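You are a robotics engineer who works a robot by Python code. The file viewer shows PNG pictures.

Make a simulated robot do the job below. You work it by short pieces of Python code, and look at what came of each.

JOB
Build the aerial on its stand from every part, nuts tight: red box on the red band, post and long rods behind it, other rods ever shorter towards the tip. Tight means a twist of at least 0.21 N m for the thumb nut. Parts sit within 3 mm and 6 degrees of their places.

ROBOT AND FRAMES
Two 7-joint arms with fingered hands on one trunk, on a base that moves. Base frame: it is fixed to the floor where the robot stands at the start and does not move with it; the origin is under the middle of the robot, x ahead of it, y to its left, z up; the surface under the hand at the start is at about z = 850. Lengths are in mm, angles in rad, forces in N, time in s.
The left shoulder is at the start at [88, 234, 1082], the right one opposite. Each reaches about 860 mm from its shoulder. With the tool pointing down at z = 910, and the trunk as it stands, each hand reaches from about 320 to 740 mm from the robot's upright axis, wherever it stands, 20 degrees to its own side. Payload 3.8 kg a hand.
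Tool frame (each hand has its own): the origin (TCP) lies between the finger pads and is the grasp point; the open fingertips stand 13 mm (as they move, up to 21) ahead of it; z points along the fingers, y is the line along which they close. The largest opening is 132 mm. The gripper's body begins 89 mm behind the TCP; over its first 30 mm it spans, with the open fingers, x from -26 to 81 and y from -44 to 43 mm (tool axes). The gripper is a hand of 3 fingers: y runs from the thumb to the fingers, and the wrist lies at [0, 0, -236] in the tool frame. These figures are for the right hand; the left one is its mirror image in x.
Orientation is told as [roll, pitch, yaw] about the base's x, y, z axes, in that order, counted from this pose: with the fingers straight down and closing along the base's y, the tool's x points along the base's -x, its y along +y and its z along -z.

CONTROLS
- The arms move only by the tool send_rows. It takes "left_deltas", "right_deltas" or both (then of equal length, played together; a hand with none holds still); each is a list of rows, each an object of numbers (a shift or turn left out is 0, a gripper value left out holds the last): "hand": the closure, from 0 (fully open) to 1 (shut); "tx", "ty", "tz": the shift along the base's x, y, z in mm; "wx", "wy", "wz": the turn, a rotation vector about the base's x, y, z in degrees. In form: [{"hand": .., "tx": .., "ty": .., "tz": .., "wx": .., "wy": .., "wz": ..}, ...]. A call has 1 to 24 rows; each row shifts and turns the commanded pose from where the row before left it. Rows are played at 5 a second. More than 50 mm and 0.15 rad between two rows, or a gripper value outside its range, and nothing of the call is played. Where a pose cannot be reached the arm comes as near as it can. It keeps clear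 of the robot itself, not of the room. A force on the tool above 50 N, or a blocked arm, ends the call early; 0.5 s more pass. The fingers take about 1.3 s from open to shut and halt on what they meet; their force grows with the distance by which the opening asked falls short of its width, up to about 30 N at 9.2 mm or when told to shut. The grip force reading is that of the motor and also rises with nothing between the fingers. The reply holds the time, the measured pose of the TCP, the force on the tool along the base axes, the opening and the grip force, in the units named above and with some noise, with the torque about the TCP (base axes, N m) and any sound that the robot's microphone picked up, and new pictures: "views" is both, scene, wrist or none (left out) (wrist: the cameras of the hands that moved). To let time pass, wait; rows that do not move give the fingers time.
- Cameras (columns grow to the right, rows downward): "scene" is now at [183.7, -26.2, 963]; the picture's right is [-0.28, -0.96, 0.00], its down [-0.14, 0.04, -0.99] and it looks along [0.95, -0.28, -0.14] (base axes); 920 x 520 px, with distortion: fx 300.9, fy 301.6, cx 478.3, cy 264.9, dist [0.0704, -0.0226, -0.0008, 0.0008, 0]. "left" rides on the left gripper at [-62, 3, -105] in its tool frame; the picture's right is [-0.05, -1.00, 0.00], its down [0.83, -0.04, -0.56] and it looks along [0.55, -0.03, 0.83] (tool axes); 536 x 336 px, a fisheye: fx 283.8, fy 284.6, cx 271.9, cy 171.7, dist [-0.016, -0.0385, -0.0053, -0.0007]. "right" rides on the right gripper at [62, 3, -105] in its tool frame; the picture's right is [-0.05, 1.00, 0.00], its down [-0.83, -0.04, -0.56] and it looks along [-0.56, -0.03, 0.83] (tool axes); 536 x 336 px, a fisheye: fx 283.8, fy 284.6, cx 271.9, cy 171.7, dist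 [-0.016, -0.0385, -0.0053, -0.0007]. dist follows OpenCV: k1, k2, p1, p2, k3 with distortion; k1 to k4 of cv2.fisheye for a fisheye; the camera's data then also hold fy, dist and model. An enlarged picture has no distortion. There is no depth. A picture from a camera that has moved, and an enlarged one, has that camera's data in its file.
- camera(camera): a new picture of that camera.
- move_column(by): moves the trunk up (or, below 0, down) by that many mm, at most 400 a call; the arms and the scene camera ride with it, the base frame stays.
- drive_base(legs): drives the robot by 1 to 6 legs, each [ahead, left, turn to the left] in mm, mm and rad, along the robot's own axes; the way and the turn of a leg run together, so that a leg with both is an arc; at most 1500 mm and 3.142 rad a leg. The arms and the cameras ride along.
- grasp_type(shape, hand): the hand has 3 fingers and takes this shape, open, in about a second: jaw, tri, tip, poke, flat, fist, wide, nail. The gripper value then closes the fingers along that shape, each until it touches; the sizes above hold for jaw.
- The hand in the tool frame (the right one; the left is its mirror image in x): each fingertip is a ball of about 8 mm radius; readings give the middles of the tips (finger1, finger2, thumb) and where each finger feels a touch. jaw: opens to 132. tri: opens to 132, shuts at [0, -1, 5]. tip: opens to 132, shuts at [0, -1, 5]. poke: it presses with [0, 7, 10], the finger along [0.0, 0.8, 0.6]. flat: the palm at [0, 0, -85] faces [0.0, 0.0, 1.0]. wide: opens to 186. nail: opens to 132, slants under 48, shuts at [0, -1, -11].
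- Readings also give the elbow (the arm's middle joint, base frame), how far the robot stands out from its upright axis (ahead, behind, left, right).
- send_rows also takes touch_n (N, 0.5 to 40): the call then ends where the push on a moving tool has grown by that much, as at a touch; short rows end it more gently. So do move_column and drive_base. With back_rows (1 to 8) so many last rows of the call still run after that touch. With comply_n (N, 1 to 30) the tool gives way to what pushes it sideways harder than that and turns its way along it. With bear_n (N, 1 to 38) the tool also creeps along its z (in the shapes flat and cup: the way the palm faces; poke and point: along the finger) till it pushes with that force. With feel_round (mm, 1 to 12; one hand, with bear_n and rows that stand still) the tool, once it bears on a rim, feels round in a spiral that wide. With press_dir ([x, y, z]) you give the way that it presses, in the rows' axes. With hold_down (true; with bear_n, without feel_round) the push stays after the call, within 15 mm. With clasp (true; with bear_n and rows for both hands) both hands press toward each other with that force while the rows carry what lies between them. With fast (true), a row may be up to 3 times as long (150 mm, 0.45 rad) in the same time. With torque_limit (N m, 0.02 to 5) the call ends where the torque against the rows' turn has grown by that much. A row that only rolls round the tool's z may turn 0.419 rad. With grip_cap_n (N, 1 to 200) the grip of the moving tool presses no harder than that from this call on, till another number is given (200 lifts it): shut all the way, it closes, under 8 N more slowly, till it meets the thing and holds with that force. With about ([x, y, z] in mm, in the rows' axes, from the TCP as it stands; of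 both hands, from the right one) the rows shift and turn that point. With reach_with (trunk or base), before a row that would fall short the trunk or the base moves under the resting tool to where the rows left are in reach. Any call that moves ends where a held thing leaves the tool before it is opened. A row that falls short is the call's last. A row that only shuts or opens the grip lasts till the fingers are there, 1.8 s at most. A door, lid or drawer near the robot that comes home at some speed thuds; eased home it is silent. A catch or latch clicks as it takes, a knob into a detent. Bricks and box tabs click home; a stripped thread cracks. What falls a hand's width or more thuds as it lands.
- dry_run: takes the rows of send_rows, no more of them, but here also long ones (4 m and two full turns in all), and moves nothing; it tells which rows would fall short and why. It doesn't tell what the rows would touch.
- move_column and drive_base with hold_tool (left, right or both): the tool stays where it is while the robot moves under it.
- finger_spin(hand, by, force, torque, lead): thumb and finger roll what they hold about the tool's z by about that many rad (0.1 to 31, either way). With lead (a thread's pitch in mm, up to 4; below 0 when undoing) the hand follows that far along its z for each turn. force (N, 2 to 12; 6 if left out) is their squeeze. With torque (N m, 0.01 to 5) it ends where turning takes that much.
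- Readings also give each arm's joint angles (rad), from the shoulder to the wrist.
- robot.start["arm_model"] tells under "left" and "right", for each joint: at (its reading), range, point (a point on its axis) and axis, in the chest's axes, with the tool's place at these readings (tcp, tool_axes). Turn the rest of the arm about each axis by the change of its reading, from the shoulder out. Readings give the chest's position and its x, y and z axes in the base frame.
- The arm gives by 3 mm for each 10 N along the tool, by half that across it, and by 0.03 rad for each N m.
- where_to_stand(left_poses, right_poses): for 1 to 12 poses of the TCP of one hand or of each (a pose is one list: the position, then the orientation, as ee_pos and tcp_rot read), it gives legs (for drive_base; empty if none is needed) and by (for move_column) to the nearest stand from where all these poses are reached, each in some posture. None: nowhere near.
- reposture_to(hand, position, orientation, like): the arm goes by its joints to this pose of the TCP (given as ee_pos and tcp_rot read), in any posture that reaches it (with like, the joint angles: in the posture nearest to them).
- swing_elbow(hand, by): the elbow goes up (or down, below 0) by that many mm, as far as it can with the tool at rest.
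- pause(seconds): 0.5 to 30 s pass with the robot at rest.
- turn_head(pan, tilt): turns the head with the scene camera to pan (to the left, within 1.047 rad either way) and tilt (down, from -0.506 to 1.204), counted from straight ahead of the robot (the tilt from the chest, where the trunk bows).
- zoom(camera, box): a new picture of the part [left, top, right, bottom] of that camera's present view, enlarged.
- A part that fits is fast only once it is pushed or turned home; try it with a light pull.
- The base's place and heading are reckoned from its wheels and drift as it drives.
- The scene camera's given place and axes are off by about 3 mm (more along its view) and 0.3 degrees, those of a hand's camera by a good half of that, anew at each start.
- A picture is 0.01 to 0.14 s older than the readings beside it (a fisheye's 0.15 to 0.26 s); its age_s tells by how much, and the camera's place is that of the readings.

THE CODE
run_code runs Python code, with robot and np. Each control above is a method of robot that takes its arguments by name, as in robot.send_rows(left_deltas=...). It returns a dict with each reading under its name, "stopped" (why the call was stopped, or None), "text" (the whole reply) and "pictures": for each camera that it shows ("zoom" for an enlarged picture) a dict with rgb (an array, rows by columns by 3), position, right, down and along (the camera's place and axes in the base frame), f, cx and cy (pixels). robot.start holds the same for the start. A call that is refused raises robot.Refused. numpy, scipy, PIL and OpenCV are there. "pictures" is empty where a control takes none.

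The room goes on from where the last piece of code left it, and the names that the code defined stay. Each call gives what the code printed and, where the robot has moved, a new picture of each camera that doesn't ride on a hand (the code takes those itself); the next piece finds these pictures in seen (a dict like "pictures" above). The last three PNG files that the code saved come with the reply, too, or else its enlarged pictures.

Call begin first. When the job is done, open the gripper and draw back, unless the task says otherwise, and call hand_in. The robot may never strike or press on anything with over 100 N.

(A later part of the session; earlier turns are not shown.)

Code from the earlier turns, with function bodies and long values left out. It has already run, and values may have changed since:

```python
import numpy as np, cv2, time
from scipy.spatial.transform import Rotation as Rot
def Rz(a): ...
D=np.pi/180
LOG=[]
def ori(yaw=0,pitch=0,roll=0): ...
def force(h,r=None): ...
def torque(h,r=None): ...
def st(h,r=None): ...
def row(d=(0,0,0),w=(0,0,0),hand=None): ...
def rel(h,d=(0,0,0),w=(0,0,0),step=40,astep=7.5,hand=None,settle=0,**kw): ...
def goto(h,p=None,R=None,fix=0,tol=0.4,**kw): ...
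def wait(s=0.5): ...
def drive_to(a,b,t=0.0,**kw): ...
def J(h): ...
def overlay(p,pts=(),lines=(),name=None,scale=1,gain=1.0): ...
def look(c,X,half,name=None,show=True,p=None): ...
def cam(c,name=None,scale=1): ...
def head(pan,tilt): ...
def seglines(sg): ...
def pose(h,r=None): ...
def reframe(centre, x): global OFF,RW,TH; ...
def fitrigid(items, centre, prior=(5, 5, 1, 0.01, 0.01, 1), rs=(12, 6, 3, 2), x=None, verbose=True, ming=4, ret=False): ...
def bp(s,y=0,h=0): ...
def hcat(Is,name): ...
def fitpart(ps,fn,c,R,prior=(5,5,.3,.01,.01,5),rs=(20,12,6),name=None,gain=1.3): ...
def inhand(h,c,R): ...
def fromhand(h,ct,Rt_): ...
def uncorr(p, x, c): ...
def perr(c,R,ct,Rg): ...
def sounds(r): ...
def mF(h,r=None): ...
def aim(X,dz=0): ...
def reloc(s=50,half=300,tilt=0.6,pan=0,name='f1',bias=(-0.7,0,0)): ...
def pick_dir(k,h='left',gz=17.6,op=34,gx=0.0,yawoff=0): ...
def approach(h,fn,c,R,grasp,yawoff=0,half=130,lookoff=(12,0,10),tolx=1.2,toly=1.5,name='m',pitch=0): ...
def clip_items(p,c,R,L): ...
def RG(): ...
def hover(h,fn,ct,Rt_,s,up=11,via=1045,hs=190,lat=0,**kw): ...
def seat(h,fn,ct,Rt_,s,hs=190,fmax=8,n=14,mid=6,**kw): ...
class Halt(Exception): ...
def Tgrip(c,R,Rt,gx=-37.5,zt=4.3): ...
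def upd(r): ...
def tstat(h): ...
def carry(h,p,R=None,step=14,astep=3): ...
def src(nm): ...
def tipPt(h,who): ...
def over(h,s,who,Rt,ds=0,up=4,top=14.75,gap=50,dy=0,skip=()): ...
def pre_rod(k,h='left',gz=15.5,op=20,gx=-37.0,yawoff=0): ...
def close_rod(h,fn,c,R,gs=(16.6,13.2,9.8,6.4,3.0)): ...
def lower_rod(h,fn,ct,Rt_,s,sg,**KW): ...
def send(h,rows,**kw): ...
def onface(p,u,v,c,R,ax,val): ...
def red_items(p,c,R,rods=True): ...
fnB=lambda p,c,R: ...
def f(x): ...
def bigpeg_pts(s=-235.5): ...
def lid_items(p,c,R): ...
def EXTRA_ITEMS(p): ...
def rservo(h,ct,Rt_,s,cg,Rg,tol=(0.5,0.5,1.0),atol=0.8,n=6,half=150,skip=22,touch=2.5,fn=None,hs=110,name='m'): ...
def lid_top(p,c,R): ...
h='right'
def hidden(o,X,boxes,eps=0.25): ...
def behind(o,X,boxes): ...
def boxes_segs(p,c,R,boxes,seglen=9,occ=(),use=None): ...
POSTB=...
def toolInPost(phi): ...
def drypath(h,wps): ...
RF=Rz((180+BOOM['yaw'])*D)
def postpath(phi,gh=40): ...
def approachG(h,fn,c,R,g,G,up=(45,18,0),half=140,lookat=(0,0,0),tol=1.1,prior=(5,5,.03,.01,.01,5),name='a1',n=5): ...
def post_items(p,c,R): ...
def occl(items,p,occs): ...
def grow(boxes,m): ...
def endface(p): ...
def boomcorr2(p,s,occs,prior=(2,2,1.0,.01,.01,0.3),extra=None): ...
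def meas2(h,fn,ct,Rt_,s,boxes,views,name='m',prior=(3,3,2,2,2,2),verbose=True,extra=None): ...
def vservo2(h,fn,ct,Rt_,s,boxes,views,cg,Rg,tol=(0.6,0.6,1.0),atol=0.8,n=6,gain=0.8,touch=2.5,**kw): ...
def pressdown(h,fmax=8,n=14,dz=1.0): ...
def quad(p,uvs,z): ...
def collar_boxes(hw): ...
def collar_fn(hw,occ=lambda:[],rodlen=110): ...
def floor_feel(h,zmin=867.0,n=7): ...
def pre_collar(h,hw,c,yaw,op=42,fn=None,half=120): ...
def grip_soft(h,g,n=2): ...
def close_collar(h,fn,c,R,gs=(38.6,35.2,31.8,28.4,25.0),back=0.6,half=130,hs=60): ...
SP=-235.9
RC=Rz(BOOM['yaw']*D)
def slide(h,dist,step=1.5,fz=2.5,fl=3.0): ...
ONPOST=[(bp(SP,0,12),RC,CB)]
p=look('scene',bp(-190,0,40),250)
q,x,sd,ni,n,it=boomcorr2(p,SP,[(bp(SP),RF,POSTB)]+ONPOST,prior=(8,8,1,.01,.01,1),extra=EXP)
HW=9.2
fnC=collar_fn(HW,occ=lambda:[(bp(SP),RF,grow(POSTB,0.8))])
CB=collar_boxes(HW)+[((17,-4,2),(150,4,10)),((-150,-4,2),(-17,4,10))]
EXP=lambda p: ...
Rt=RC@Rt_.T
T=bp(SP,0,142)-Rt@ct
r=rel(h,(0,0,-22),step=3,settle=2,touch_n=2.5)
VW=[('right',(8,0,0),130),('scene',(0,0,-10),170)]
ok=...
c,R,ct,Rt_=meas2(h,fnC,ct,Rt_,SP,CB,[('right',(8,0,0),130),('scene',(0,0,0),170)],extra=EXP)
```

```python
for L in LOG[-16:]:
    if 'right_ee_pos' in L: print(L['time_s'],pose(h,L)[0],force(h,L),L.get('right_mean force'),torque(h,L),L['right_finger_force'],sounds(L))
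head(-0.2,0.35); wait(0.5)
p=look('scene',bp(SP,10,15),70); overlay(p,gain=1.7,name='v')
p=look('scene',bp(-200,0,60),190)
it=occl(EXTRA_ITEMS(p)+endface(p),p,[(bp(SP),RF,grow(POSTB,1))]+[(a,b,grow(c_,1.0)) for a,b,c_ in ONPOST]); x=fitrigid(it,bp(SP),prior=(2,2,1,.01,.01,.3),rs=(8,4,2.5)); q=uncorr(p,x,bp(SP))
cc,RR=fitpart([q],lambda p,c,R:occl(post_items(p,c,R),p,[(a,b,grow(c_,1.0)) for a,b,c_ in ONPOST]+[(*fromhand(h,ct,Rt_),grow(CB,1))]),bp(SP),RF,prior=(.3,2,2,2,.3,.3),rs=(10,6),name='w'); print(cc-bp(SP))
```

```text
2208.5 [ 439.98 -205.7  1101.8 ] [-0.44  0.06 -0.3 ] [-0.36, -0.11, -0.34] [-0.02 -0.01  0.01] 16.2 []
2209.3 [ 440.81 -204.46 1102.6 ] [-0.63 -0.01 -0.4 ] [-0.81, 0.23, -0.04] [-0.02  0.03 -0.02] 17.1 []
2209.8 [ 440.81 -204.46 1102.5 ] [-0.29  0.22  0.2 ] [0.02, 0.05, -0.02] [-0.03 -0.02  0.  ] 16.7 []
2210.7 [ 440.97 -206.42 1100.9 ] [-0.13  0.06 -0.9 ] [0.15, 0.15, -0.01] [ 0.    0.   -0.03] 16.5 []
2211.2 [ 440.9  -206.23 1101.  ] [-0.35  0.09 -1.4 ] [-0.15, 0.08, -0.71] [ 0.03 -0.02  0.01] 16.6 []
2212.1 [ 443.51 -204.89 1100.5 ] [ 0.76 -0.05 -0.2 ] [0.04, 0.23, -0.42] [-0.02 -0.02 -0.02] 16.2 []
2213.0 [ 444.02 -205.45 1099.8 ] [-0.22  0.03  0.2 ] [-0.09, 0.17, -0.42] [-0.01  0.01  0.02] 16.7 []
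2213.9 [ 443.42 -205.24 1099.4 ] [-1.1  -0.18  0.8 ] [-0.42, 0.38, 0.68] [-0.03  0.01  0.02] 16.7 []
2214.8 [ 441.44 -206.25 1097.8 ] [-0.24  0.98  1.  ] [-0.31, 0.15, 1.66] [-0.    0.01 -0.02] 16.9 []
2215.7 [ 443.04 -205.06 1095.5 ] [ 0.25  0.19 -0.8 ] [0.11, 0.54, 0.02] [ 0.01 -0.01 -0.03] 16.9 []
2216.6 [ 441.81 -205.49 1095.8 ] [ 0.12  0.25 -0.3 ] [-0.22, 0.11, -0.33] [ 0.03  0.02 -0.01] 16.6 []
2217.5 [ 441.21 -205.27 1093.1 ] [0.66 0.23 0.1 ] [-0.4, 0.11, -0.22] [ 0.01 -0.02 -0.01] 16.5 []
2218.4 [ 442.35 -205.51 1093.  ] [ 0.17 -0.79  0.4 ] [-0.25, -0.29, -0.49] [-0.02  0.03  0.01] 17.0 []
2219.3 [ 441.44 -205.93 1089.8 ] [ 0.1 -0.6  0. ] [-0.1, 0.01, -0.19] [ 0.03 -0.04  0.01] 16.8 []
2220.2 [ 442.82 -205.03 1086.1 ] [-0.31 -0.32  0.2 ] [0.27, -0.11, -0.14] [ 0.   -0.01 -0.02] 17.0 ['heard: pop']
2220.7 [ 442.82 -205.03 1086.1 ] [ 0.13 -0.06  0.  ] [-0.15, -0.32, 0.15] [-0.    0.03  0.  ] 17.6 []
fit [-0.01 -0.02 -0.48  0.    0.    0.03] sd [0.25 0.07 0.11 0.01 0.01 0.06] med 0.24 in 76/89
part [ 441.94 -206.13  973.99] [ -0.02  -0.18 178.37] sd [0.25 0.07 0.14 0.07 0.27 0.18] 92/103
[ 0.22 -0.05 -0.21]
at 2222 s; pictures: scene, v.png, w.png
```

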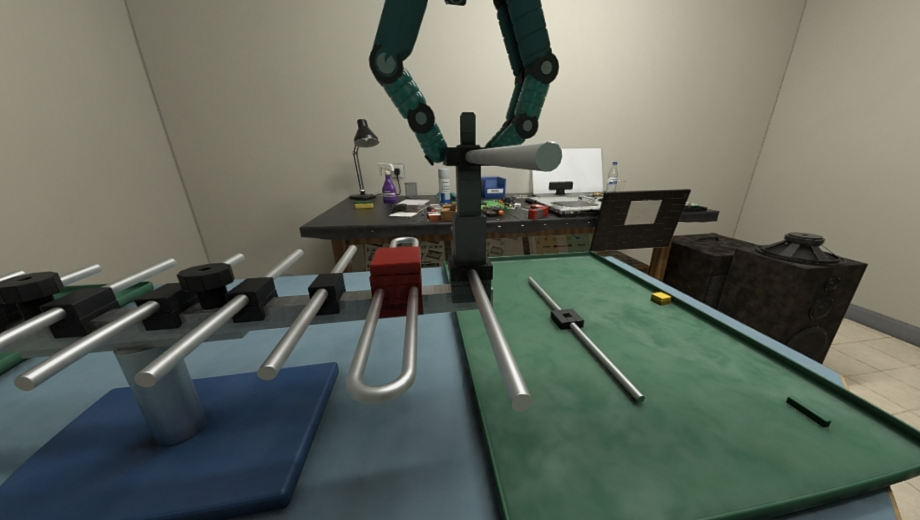

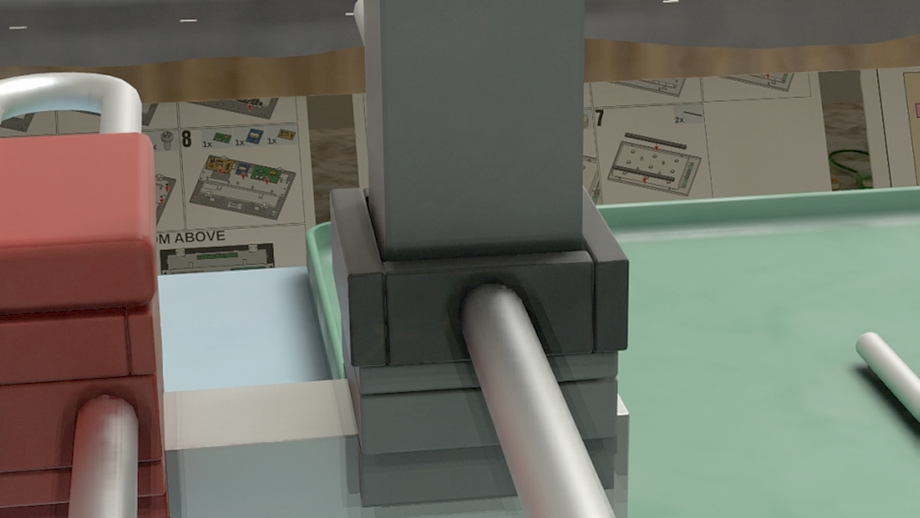

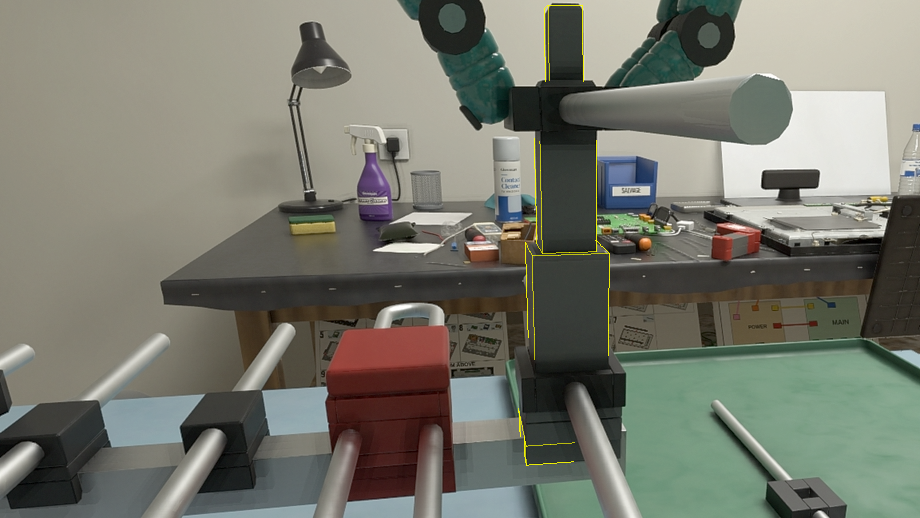

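```python
ok=slide(h,32,step=1.6,fz=2.5,fl=2.5); print(ok)
c,R,ct,Rt_=meas2(h,fnC,ct,Rt_,SP,CB,[('right',(8,0,0),130),('scene',(0,0,0),170)],extra=EXP); print(perr(c,R,bp(SP,0,62),RC),ct)
if ok or c[2]-bp(SP)[2]<66:
    snap=pressdown(h,6.5,14,dz=0.8); print(snap)
    c,R,ct,Rt_=meas2(h,fnC,ct,Rt_,SP,CB,[('right',(8,0,0),130),('scene',(0,0,0),170)],extra=EXP); print(perr(c,R,bp(SP,0,62),RC),ct); st(h)
```

```text
True
  boom right [1.7  0.76 0.62 0.3 ] [0.12 0.04 0.14 0.07] 73/104
  boom scene [-0.27 -0.32 -0.42 -0.17] [0.18 0.03 0.06 0.13] 126/147
part [ 440.52 -206.06 1040.26] [-0.02  1.02 -0.83] sd [0.09 0.06 0.06 0.32 0.1  0.08] 91/111
(array([ 1.2 , -0.02, -4.06]), array([ 0.  , -1.02,  0.18])) [ 0.86 -0.9  14.6 ]
5 F [0.26 0.01 2.16] [] [[13.1, 17.2, 4.8], [-11.8, 16.8, 5.2], [-0.4, -17.2, 3.5]]
6 F [0.12 0.13 5.13] ['heard: snap'] [[12.3, 17.2, 5.4], [-12.7, 16.4, 5.2], [-0.2, -16.0, 3.5]]
True
  boom right [ 2.84  0.8   1.59 -0.07] [0.1  0.05 0.17 0.06] 66/86
  boom scene [-0.06 -0.26 -0.42 -0.05] [0.18 0.03 0.07 0.13] 119/138
part [ 442.12 -206.5  1036.17] [ 0.43  0.32 -0.56] sd [0.09 0.06 0.07 0.36 0.11 0.08] 88/104
(array([-0.4 ,  0.42,  0.03]), array([-0.43, -0.31, -0.09])) [ 1.06 -0.34 12.03]
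right p [ 443.97 -205.89 1049.8 ] rpy [  0.63  -0.34 179.18] F [0.38 0.13 4.5 ] T [-0.03  0.01  0.  ] gap 30.6 gf 18.2 | None left_mean force: [-0.01, 0.19, -0.18] | right_mean force: [0.16, 0.08, 5.13] | right_touch: [[12.3, 17.2, 5.4], [-12.7, 16.4, 5.2], [-0.2, -16.0, 3.5]] | right joints allow a turn about the tool's z of: [3.316, -2.793] | heard: snap
at 2247 s; pictures: scene, m.png
```

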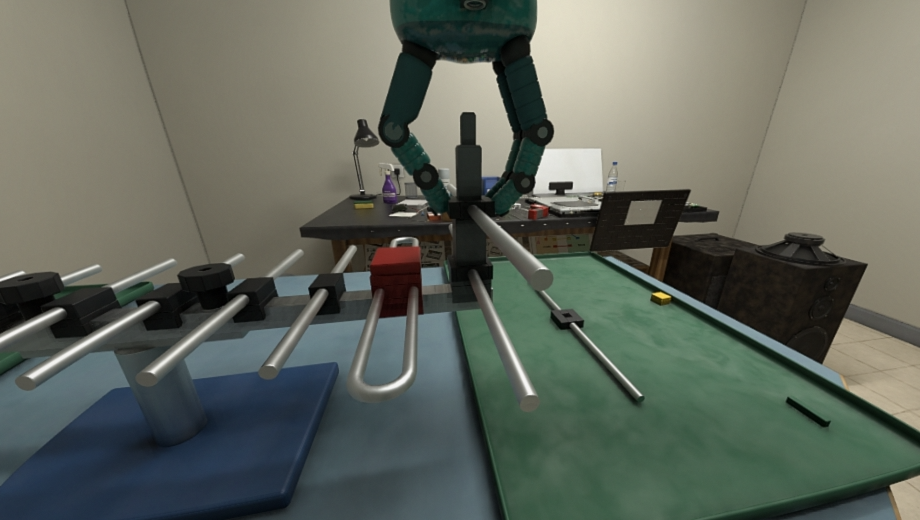

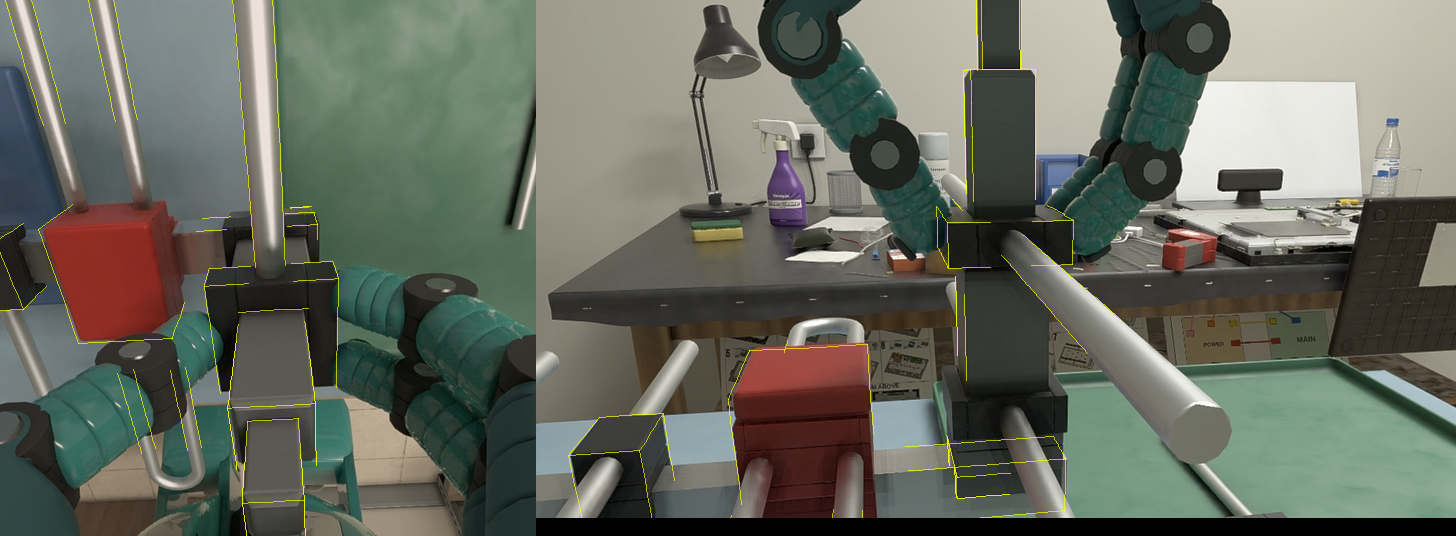

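```python
z0=pose(h)[0][2]
for i in range(10):
    r=send(h,[row((0,0,0.7)),row(),row(),row()]); F=mF(h); print(round(pose(h)[0][2]-z0,1),F,sounds(r))
    if F[2]<-2.2 or pose(h)[0][2]-z0>3.5: break
overlay(look('scene',bp(SP,0,45),110),gain=1.6,name='v')
```

```text
0.2 [ 0.12 -0.04  3.16] []
0.5 [0.41 1.42 0.38] []
0.7 [-0.09  1.35 -0.72] []
0.7 [ 0.38  0.94 -0.37] []
1.7 [ 0.21  0.35 -0.2 ] []
1.6 [-0.17  0.26 -0.05] []
4.1 [-0.38  0.15 -0.4 ] []
at 2253 s; pictures: scene, v.png
```

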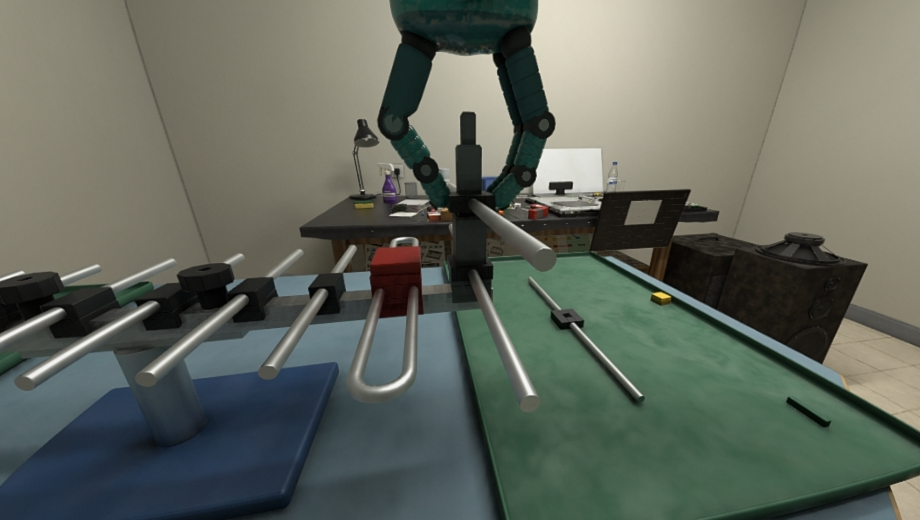

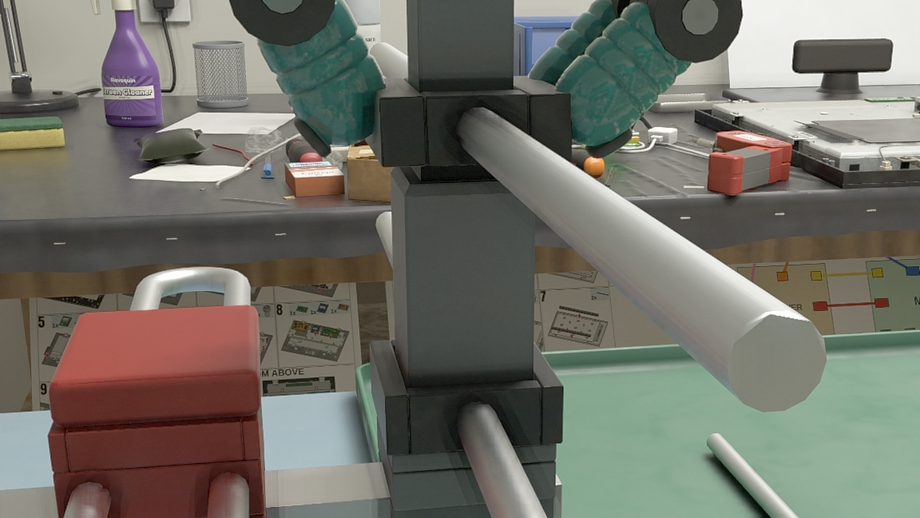

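```python
snap=pressdown(h,9,20,dz=0.8); print(snap); r=wait(1); print(sounds(r))
for i in range(12):
    r=send(h,[row((0,0,0.7)),row(),row(),row()]); F=mF(h); print(F,sounds(r))
    if F[2]<1.5: break
for g in (28,31.6,35.2,44): r=grip_soft(h,g,n=2); print(sounds(r),end='')
r=rel(h,(0,0,80),step=8,touch_n=2.5); print(r.get('stopped'),sounds(r)); st(h)
wait(0.5); p=look('scene',bp(SP,0,55),150); overlay(p,gain=1.5,name='v')
```

```text
4 F [-0.39  0.26  1.3 ] [] [[10.6, 16.7, 4.3], [-11.7, 16.9, 5.2], [0.4, -16.9, 3.9]]
5 F [ 0.13 -0.25  4.18] [] [[10.8, 17.2, 5.6], [-12.2, 17.6, 5.1], [0.6, -17.0, 4.4]]
6 F [ 0.55 -0.46  4.29] [] [[11.1, 17.1, 5.0], [-12.5, 17.6, 5.1], [-0.7, -16.6, 4.3]]
7 F [ 0.01 -0.71  6.62] [] [[10.8, 16.6, 5.8], [-11.7, 17.0, 4.7], [0.7, -17.3, 4.6]]
8 F [-0.41 -2.04  7.08] [] [[10.5, 16.8, 5.4], [-12.5, 16.8, 5.6], [0.1, -16.7, 3.6]]
9 F [-0.07 -1.79  9.06] [] [[11.1, 16.6, 4.8], [-11.8, 16.4, 5.3], [0.3, -17.6, 2.2]]
False
[]
[-0.19 -2.42  8.46] []
[-0.48 -1.69  4.76] []
[-0.01 -0.98  4.17] []
[ 0.15 -0.8   4.1 ] []
[0.67 0.47 2.73] []
[-0.03  0.27  0.77] []
[][][][]None []
right p [ 442.27 -204.37 1129.9 ] rpy [  0.63  -0.52 179.23] F [ 0.84  0.61 -0.3 ] T [-0.04  0.03  0.02] gap 44.3 gf 0.1 | None right joints allow a turn about the tool's z of: [4.014, -2.793]
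at 2277 s; pictures: scene, v.png
```

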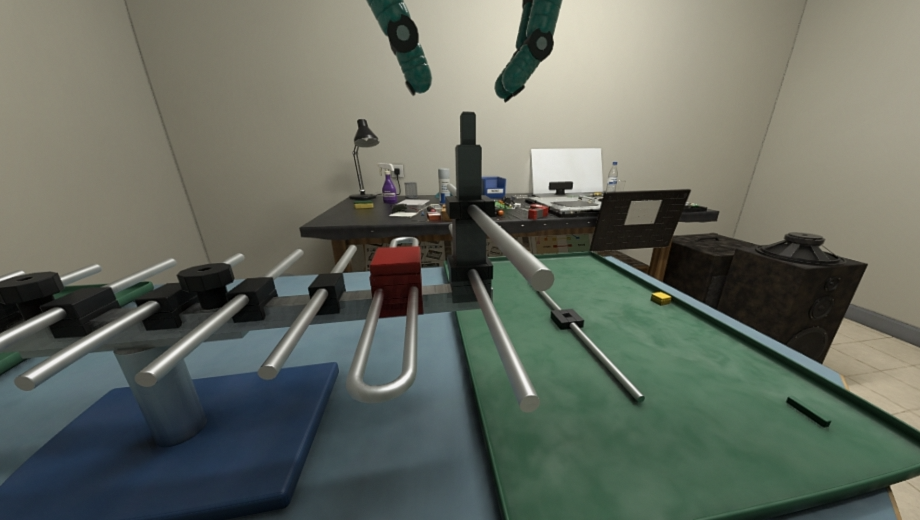

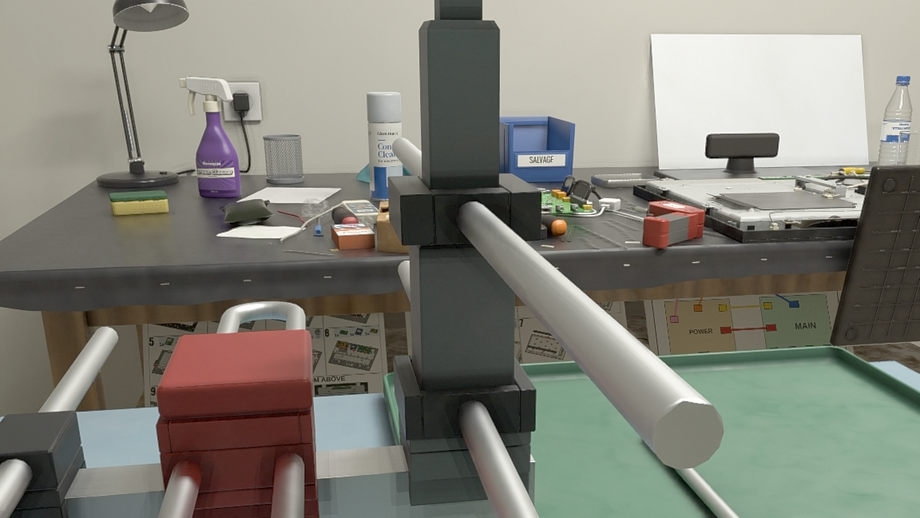

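```python
ONPOST.append((bp(SP,0,62),RC,CB))
goto(h,[480,-350,1130],ori(180),step=20); goto(h,[540,-364,1020],ori(180),step=25); head(-0.45,0.55)
fnS,out=pre_collar(h,5.7,(555,-363.7),-0.4,op=42); st(h)
if out is not None:
    floor_feel(h,n=7)
    ct,Rt_=close_collar(h,fnS,*out,gs=(38.6,35.2,31.8,28.2,24.6),back=0.8,hs=45)
```

```text
part [ 553.73 -365.65  853.41] [ 0.    0.   -0.27] sd [0.07 0.04 0.03 0.01 0.01 0.06] 101/106
 err [-0.57  1.42  2.71] [ 0.52 -0.    0.44]
part [ 553.71 -365.8   853.42] [ 0.    0.   -0.28] sd [0.07 0.04 0.03 0.01 0.01 0.07] 72/95
 err [-0.51 -0.5   0.42] [-0.23 -0.17 -0.14]
part [ 555.06 -364.95  853.43] [ 0.    0.   -0.26] sd [0.06 0.04 0.03 0.01 0.01 0.07] 70/92
 err [1.02 1.36 1.73] [-0.23 -0.17 -0.01]
part [ 554.28 -364.63  853.45] [ 0.    0.   -0.26] sd [0.07 0.04 0.03 0.01 0.01 0.06] 65/89
 err [0.23 0.51 0.85] [-0.23 -0.17 -0.13]
right p [ 554.05 -365.14  870.6 ] rpy [ -0.23  -0.17 179.86] F [-0.32 -0.   -0.3 ] T [-0.01 -0.01  0.  ] gap 42.7 gf 0.1 | None left_mean force: [0.14, -0.24, 0.2] | right_mean force: [0.12, 0.5, -0.39]
  feel [ 555.91 -364.7   869.9 ] [ 0.03 -0.14  0.33] None
  feel [ 554.56 -365.07  870.4 ] [ 0.31  0.12 -0.26] None
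  feel [ 553.66 -366.13  869.4 ] [ 0.22 -0.11  0.69] None
  feel [ 553.63 -366.35  869.  ] [ 0.03 -0.44  1.48] [None, [-9.7, 28.9, 15.3], None]
[ 0.81 -1.3  15.76] [ 0.36 -0.27  0.9 ]
2296.0 38.5 0.1 None
2296.8 34.5 0.2 None
2297.9 32.9 3.3 [[11.6, 16.9, 4.9], [-12.4, 17.4, 5.0], [-0.3, -16.8, 3.7]]
2298.9 31.1 9.3 [[11.8, 18.1, 4.7], [-10.8, 18.1, 5.2], [0.4, -16.3, 3.8]]
2299.9 30.3 17.8 [[11.8, 18.1, 4.8], [-11.6, 16.6, 5.4], [-0.1, -16.6, 3.9]]
2302.3 30.4 18.0 [[11.9, 17.8, 4.9], [-11.2, 16.9, 5.4], [0.3, -17.2, 3.5]]
right p [ 552.52 -364.09  889.8 ] rpy [ -0.17  -0.11 179.69] F [-0.03 -0.22 -0.4 ] T [-0.01  0.01  0.  ] gap 30.4 gf 18.0 | None left_mean force: [-0.18, 0.19, -0.34] | right_mean force: [0.25, 0.02, -0.68] | right_touch: [[11.9, 17.8, 4.9], [-11.2, 16.9, 5.4], [0.3, -17.2, 3.5]]
part [ 555.74 -367.24  875.93] [ 2.24  0.56 -0.44] sd [0.17 0.08 0.29 0.58 0.52 0.06] 84/88
[ 3.26  3.18 13.86] [ 2.06 -0.45  0.14]
at 2302 s; pictures: scene, a1.png, v.png
```

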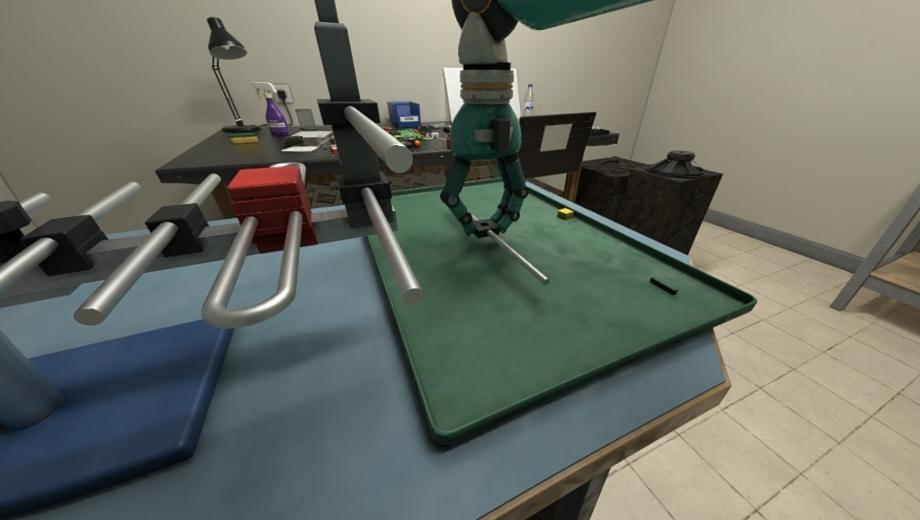

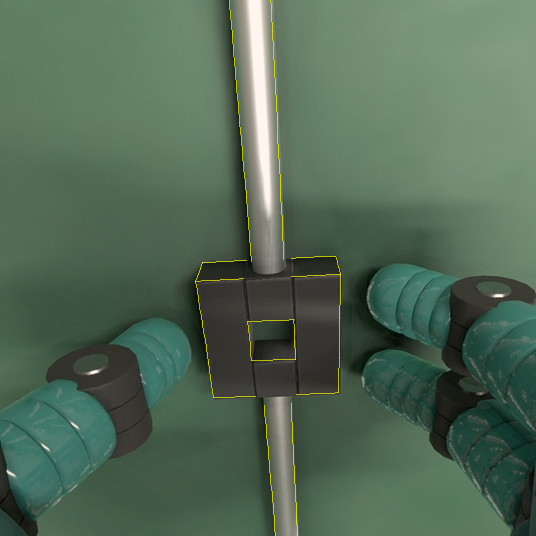

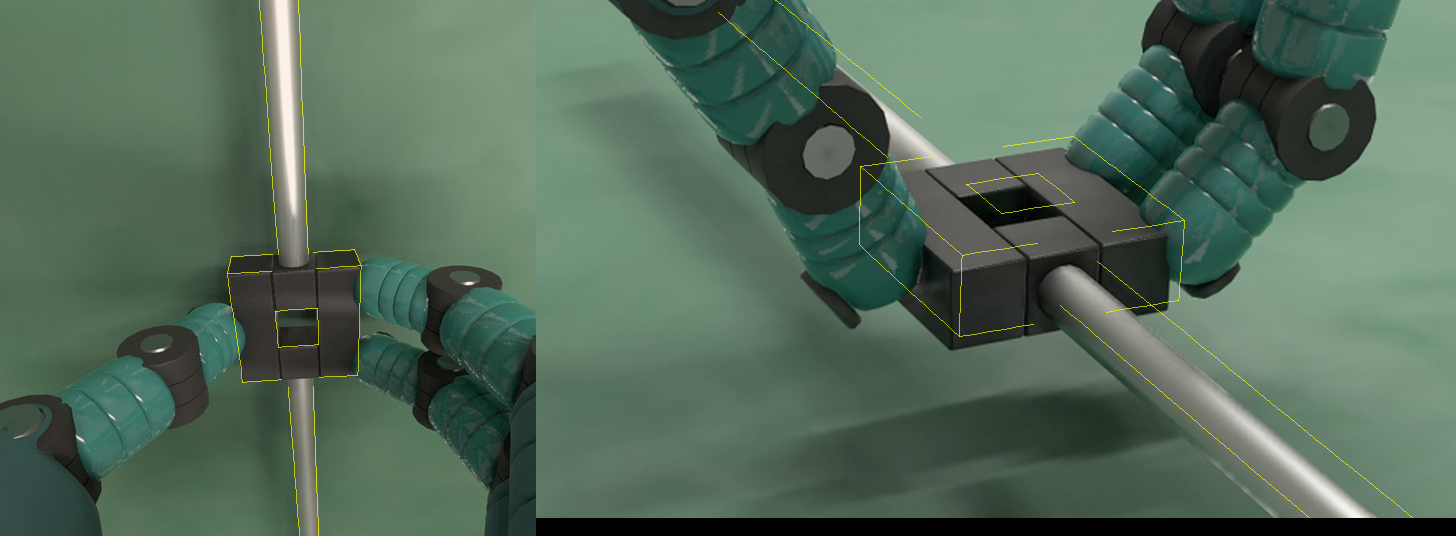

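```python
ct=np.array([1.5,0.5,13.9]); Rt_=Rot.from_rotvec(0.5*Rot.from_matrix(Rt_@ori(180)).as_rotvec()).as_matrix()@ori(180).T
carry(h,[545,-365,1000],step=15); carry(h,[510,-340,1137],step=15)
HW=5.7
fnC=collar_fn(HW,occ=lambda:[(bp(SP),RF,grow(POSTB,0.8))]); CB=collar_boxes(HW)+[((17,-4,2),(150,4,10)),((-150,-4,2),(-17,4,10))]
Rt=RC@Rt_.T; T=bp(SP,0,142)-Rt@ct
carry(h,[T[0],T[1]-30,1137],Rt,step=10); carry(h,T,Rt,step=6); head(-0.25,0.1); wait(0.7); print(J(h))
VW=[('right',(8,0,-12),130),('scene',(0,0,-25),170)]
c,R,ct,Rt_=vservo2(h,fnC,ct,Rt_,SP,CB,VW,bp(SP,-0.4,135),RC,tol=(0.55,0.55,1.3),atol=0.8,n=7,extra=EXP,name='m'); tstat(h)
```

```text
2304.3 30.4 17.3 [[12.2, 17.4, 5.3], [-11.0, 16.1, 5.2], [-0.1, -16.7, 3.8]]
2306.8 30.4 17.8 [[12.0, 18.1, 5.4], [-11.9, 17.6, 4.8], [0.3, -17.3, 3.8]]
2310.1 30.4 18.1 [[12.0, 17.2, 4.8], [-12.2, 17.1, 4.9], [0.6, -16.5, 3.7]]
2311.8 30.4 18.1 [[12.1, 17.1, 5.7], [-11.7, 17.4, 4.0], [-0.1, -17.4, 4.7]]
[ 1.91  0.8  -1.18  1.64 -1.26  1.76 -0.25]
  boom right [1.04 0.54 1.17 0.15] [0.19 0.13 0.46 0.1 ] 67/90
  boom scene [ 0.23 -0.19 -0.17  0.02] [0.99 0.14 0.13 0.22] 53/61
part [ 439.46 -207.73 1115.93] [-0.34 -1.02 -1.18] sd [0.09 0.05 0.06 0.24 0.07 0.07] 114/129
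   e [ 1.87  1.65 -6.73] w [0.35 1.01 0.53] F [-0.56 -0.51 -0.2 ]
part [ 442.16 -206.95 1110.83] [-0.1   0.07 -0.55] sd [0.08 0.05 0.06 0.24 0.07 0.07] 122/132
   e [-0.84  0.87 -1.63] w [ 0.1  -0.07 -0.1 ] F [-0.8  -1.34 -0.4 ]
part [ 440.9  -205.2  1109.66] [-0.98  0.54 -0.67] sd [0.09 0.05 0.06 0.24 0.07 0.07] 118/129
   e [ 0.42 -0.88 -0.46] w [ 0.98 -0.56  0.02] F [ 0.2  -0.57 -0.6 ]
part [ 445.66 -206.19 1109.61] [ 0.05  0.38 -0.67] sd [0.14 0.06 0.06 0.27 0.08 0.08] 78/97
   e [-4.34  0.11 -0.41] w [-0.06 -0.38  0.02] F [ 0.26 -0.44 -0.3 ]
part [ 443.94 -205.82 1109.44] [-0.31  0.27 -0.96] sd [0.15 0.06 0.07 0.28 0.08 0.07] 75/98
   e [-2.61 -0.26 -0.24] w [ 0.3  -0.27  0.31] F [ 0.95 -0.3  -1.  ]
part [ 436.53 -207.31 1109.28] [-0.33  0.35 -0.96] sd [0.08 0.05 0.06 0.23 0.07 0.07] 108/127
   e [ 4.8   1.23 -0.08] w [ 0.32 -0.35  0.31] F [ 0.21  0.92 -0.8 ]
part [ 444.92 -205.16 1109.23] [-0.04 -0.12 -0.04] sd [0.13 0.05 0.06 0.24 0.06 0.06] 84/105
   e [-3.6  -0.92 -0.03] w [ 0.04  0.12 -0.61] F [ 0.26 -0.75  0.1 ]
2322.3 30.6 18.3 [[12.4, 17.1, 4.9], [-11.2, 17.1, 4.5], [0.0, -17.1, 4.7]]
at 2322 s; pictures: scene, m.png
```

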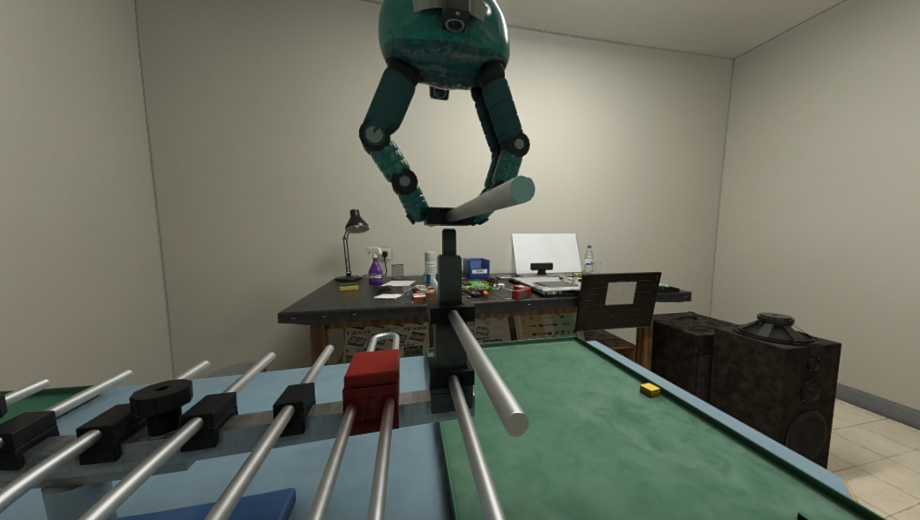

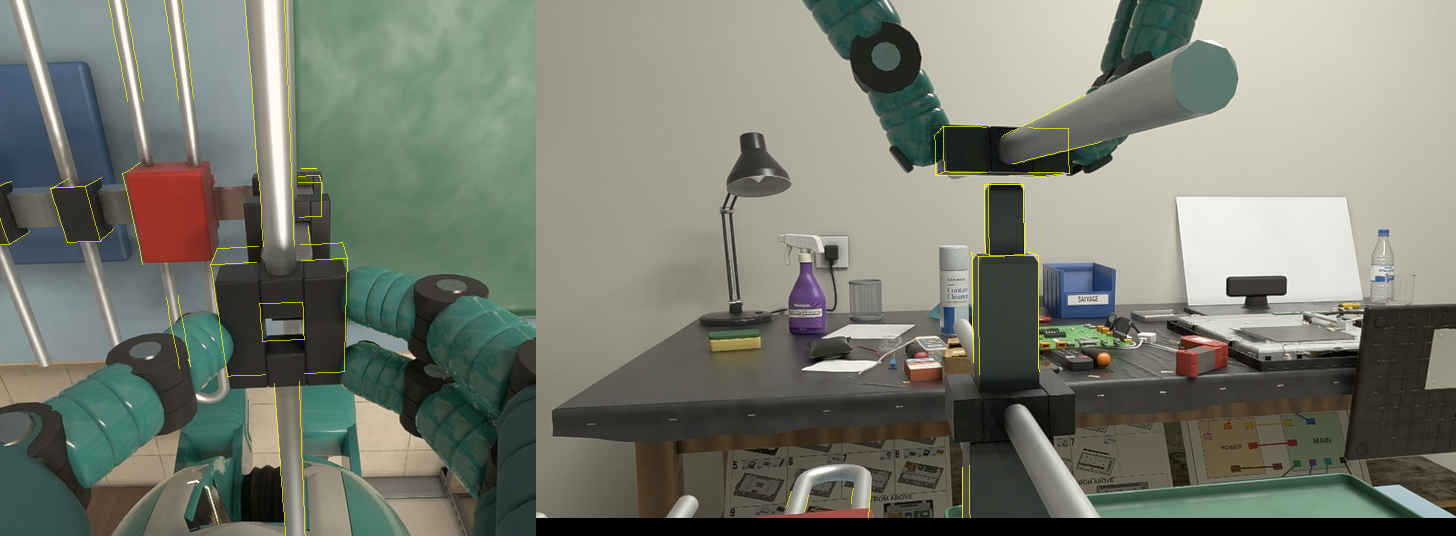

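```python
code='''
def camframe(p): return np.array(p['position'],float),np.stack([p['right'],p['down'],p['along']],1)
def camframe0(p):
    return camframe(p)
def incam(p,c,R): o,M=camframe(p); return M.T@(c-o),M.T@R
def fromcam(p,cc,Rc): o,M=camframe(p); return o+M@cc,M@Rc
def cmeas(h,fn,cc,Rc,s,boxes,half=130,off=(8,0,-12),extra=None,name='m',hs=150,soff=(0,0,-20)):
    p0=cam(h); c,R=fromcam(p0,cc,Rc); p=look(h,c+np.array(off,float),half,p=p0)
    c=c+(np.array(p['position'])-np.array(p0['position']))
    q,x,sd,ni,n,it=boomcorr2(p,s,[(c,R,grow(boxes,2.0))]+ONPOST,extra=extra,prior=(2,2,0.5,.01,.01,0.3))
    c=bp(s)+Rz(-x[5]*D)@(c-x[:3]-bp(s)); R=Rz(-x[5]*D)@R
    p2=look('scene',c+np.array(soff,float),hs); q2,x2,sd2,ni2,n2,it2=boomcorr2(p2,s,[(c,R,grow(boxes,2.0))]+ONPOST,extra=extra,prior=(.3,2,1,.01,.01,0.1))
    c2,R2=fitpart([q2],fn,c,R,prior=(.05,2,2,1,1,.5),rs=(12,6))
    dz=c2[2]-c[2]; v=(c-q['position']); 
    if name: hcat([overlay(q,lines=[l for i in fn(q,c,R)+it for l in seglines(i[1])],gain=1.4),overlay(q2,lines=[l for i in fn(q2,c2,R2)+it2 for l in seglines(i[1])],gain=1.3)],name)
    print('   hand',c-bp(s),'x',x[[0,1,2,5]],'%d/%d'%(ni,n),' scene',c2-bp(s))
    return np.array([c[0],(c[1]+c2[1])/2,c2[2]]),Rot.from_rotvec(0.6*Rot.from_matrix(R2@R.T).as_rotvec()).as_matrix()@R
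'''
open('/workdir/lib43.py','w').write(code); exec(code)
p0=cam(h); P,Rt=pose(h); c,R=fromhand(h,np.array([1.5,0.5,13.9]),Rt_)
z=look(h,c+[0,0,6],70,p=p0)
c1,R1=fitpart([z],collar_fn(5.7),c,R,prior=(3,3,1.0,.5,.5,1),rs=(30,20,12,6),name='v',gain=1.6); print(inhand(h,c1,R1)[0],np.array(z['position'])-np.array(p0['position']))
print([k for k in z if not k.startswith('_')])
```

```text
part [ 440.14 -205.26 1110.21] [ 0.41 -0.86 -0.2 ] sd [0.08 0.05 0.16 0.3  0.27 0.11] 41/47
[-0.2   1.81 14.18] [0. 0. 0.]
['position', 'right', 'down', 'along', 'f', 'cx', 'cy', 'age_s', 'rgb', 'tool']
at 2322 s; pictures: v.png
```

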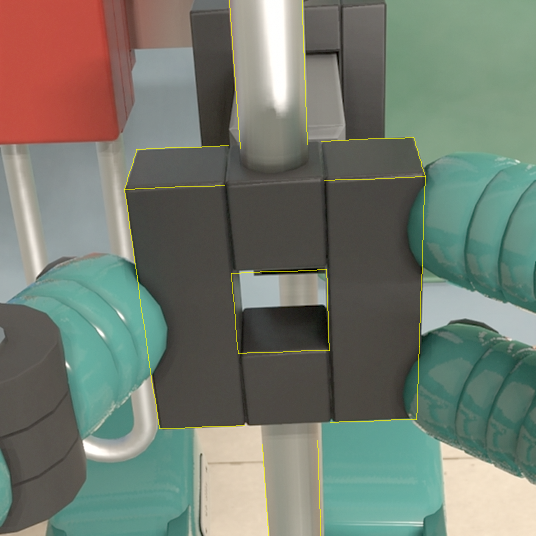

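```python
cc,Rc=incam(p0,c1,R1)
def cservo(h,fn,cc,Rc,s,boxes,cg,Rg,tol=(0.5,0.5,1.2),atol=0.9,n=7,touch=2.0,**kw):
    for i in range(n):
        c,R=cmeas(h,fn,cc,Rc,s,boxes,**kw); e,w=perr(c,R,cg,Rg); print('   e',e,'w',w,'F',force(h))
        if (np.all(abs(e)<np.array(tol)) and np.linalg.norm(w)<atol) or i==n-1: break
        if np.linalg.norm(e)>15 or np.linalg.norm(w)>10: print('too far'); break
        P,Rt=pose(h); g=0.7 if i<1 else 0.5; w=w*0.7 if np.linalg.norm(w)>0.7 else w*0
        Rw=Rot.from_rotvec(w*D).as_matrix(); v=c-P; dP=e*g+(v-Rw@v)
        r=rel(h,dP,w,step=2,astep=2,settle=2,touch_n=touch)
        if r.get('stopped'): print('   stop',force(h))
        wait(0.5)
    return c,R
c,R=cservo(h,fnC,cc,Rc,SP,CB,bp(SP,0,134.5),RC,extra=EXP); tstat(h)
```

```text
part [ 439.74 -205.25 1109.25] [ 0.03 -0.14 -0.13] sd [0.05 0.09 0.05 0.21 0.08 0.2 ] 53/58
   hand [ -1.99   0.98 136.02] x [ 0.4  -0.14 -0.02  0.31] 58/79  scene [ -1.99   0.83 135.05]
   e [ 1.99 -0.9  -0.55] w [-0.18  0.43 -0.37] F [ 0.26 -0.75  0.1 ]
part [ 440.95 -207.13 1108.08] [ 0.09 -0.13 -0.23] sd [0.05 0.1  0.05 0.21 0.08 0.23] 49/57
   hand [ -0.78  -0.9  135.24] x [0.34 1.21 0.07 0.29] 66/82  scene [ -0.78  -1.04 133.88]
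   e [0.78 0.97 0.62] w [-0.21  0.38 -0.29] F [ 0.13 -0.06  0.9 ]
part [ 442.   -206.19 1109.08] [ 0.1  -0.14 -0.15] sd [0.05 0.09 0.05 0.22 0.08 0.21] 51/58
   hand [  0.27  -0.06 135.17] x [ 1.39 -0.13 -0.12  0.35] 59/80  scene [  0.27  -0.1  134.88]
   e [-0.27  0.08 -0.38] w [-0.25  0.45 -0.36] F [ 0.53  0.29 -0.7 ]
2325.0 30.6 18.4 [[12.2, 17.7, 4.7], [-11.0, 17.6, 4.5], [0.0, -16.6, 4.0]]
at 2325 s; pictures: scene, m.png
```

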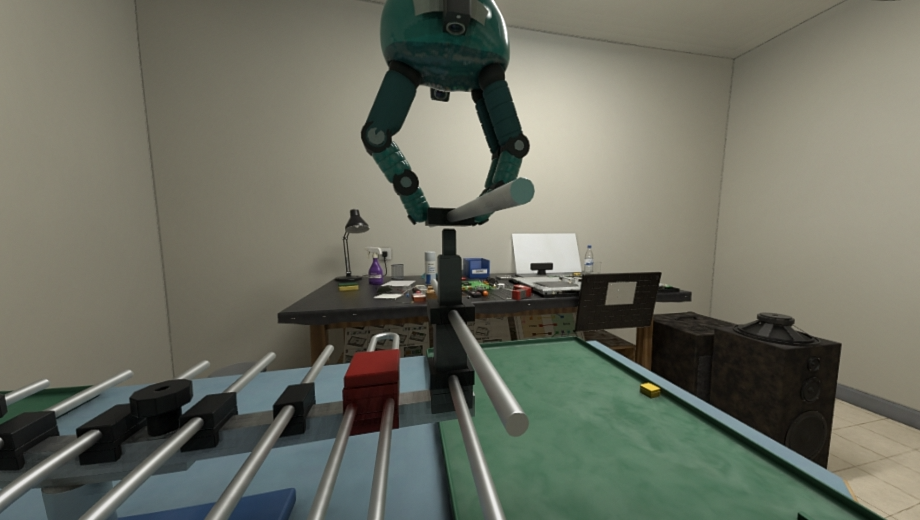

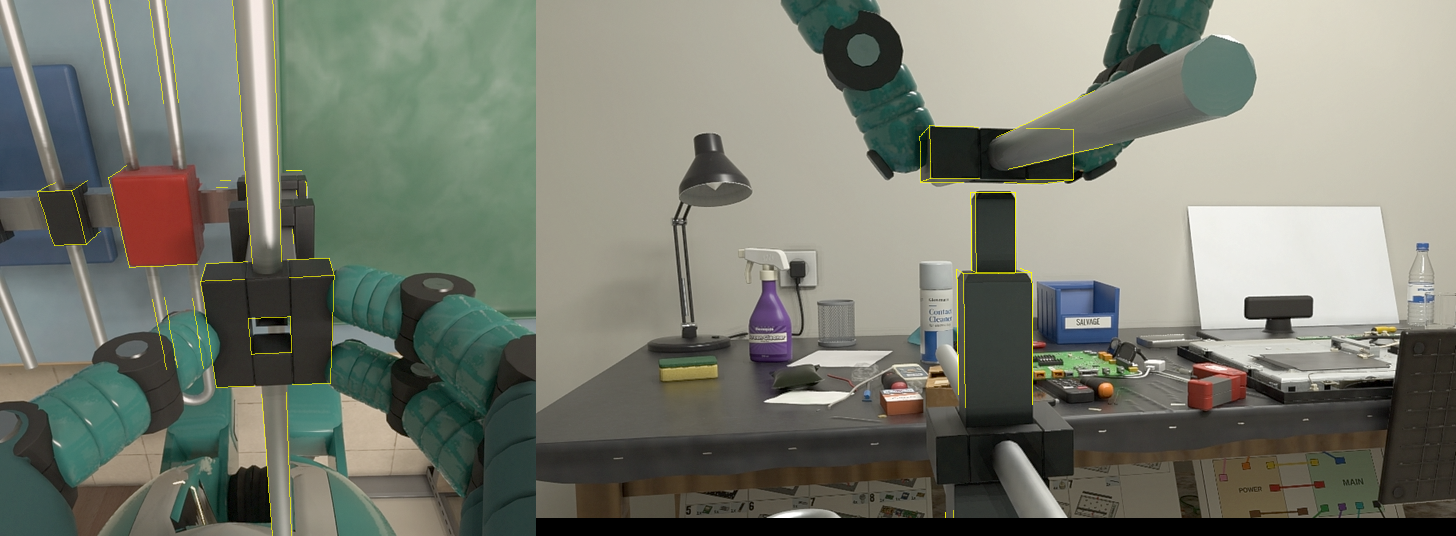

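```python
def slide(h,dist,step=1.0,fz=2.2,fl=2.2):
    z0=pose(h)[0][2]; done=0; lat=np.zeros(2)
    while done<dist-0.01:
        d=min(step,dist-done); r=send(h,[row((lat[0],lat[1],-d)),row(),row(),row()]); done+=d; F=mF(h)
        if np.linalg.norm(F+[0,0,0.4])>0.8 or sounds(r): print('  %.1f'%done,'dz %.1f'%(pose(h)[0][2]-z0),F,sounds(r))
        if F[2]>fz or np.hypot(F[0],F[1])>fl or sounds(r): return False
        lat=0.3*F[:2] if np.hypot(F[0],F[1])>0.8 else np.zeros(2)
    return True
ok=slide(h,10); print(ok)
c,R=cmeas(h,fnC,cc,Rc,SP,CB,extra=EXP); st(h)
```

```text
5.0 dz -5.5 [-0.53 -0.48  0.75] []
  6.0 dz -6.3 [ 0.19 -0.35 -0.22] ['heard: pop']
False
part [ 443.36 -205.78 1102.59] [ 0.23  0.03 -0.37] sd [0.05 0.1  0.04 0.16 0.05 0.21] 59/62
   hand [  1.64   0.58 128.27] x [ 1.37  0.43 -0.04  0.08] 55/75  scene [  1.64   0.31 128.39]
right p [ 443.31 -204.32 1117.8 ] rpy [  -0.29    0.29 -179.74] F [ 0.72  0.36 -0.1 ] T [-0.02  0.    0.  ] gap 30.5 gf 18.1 | None left_mean force: [0.17, 0.05, -0.09] | right_mean force: [0.06, -0.39, -0.22] | right_touch: [[11.6, 16.2, 4.5], [-10.4, 17.6, 3.3], [-0.1, -16.8, 3.8]] | right joints allow a turn about the tool's z of: [4.014, -2.793] | heard: pop
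at 2330 s; pictures: scene, m.png
```

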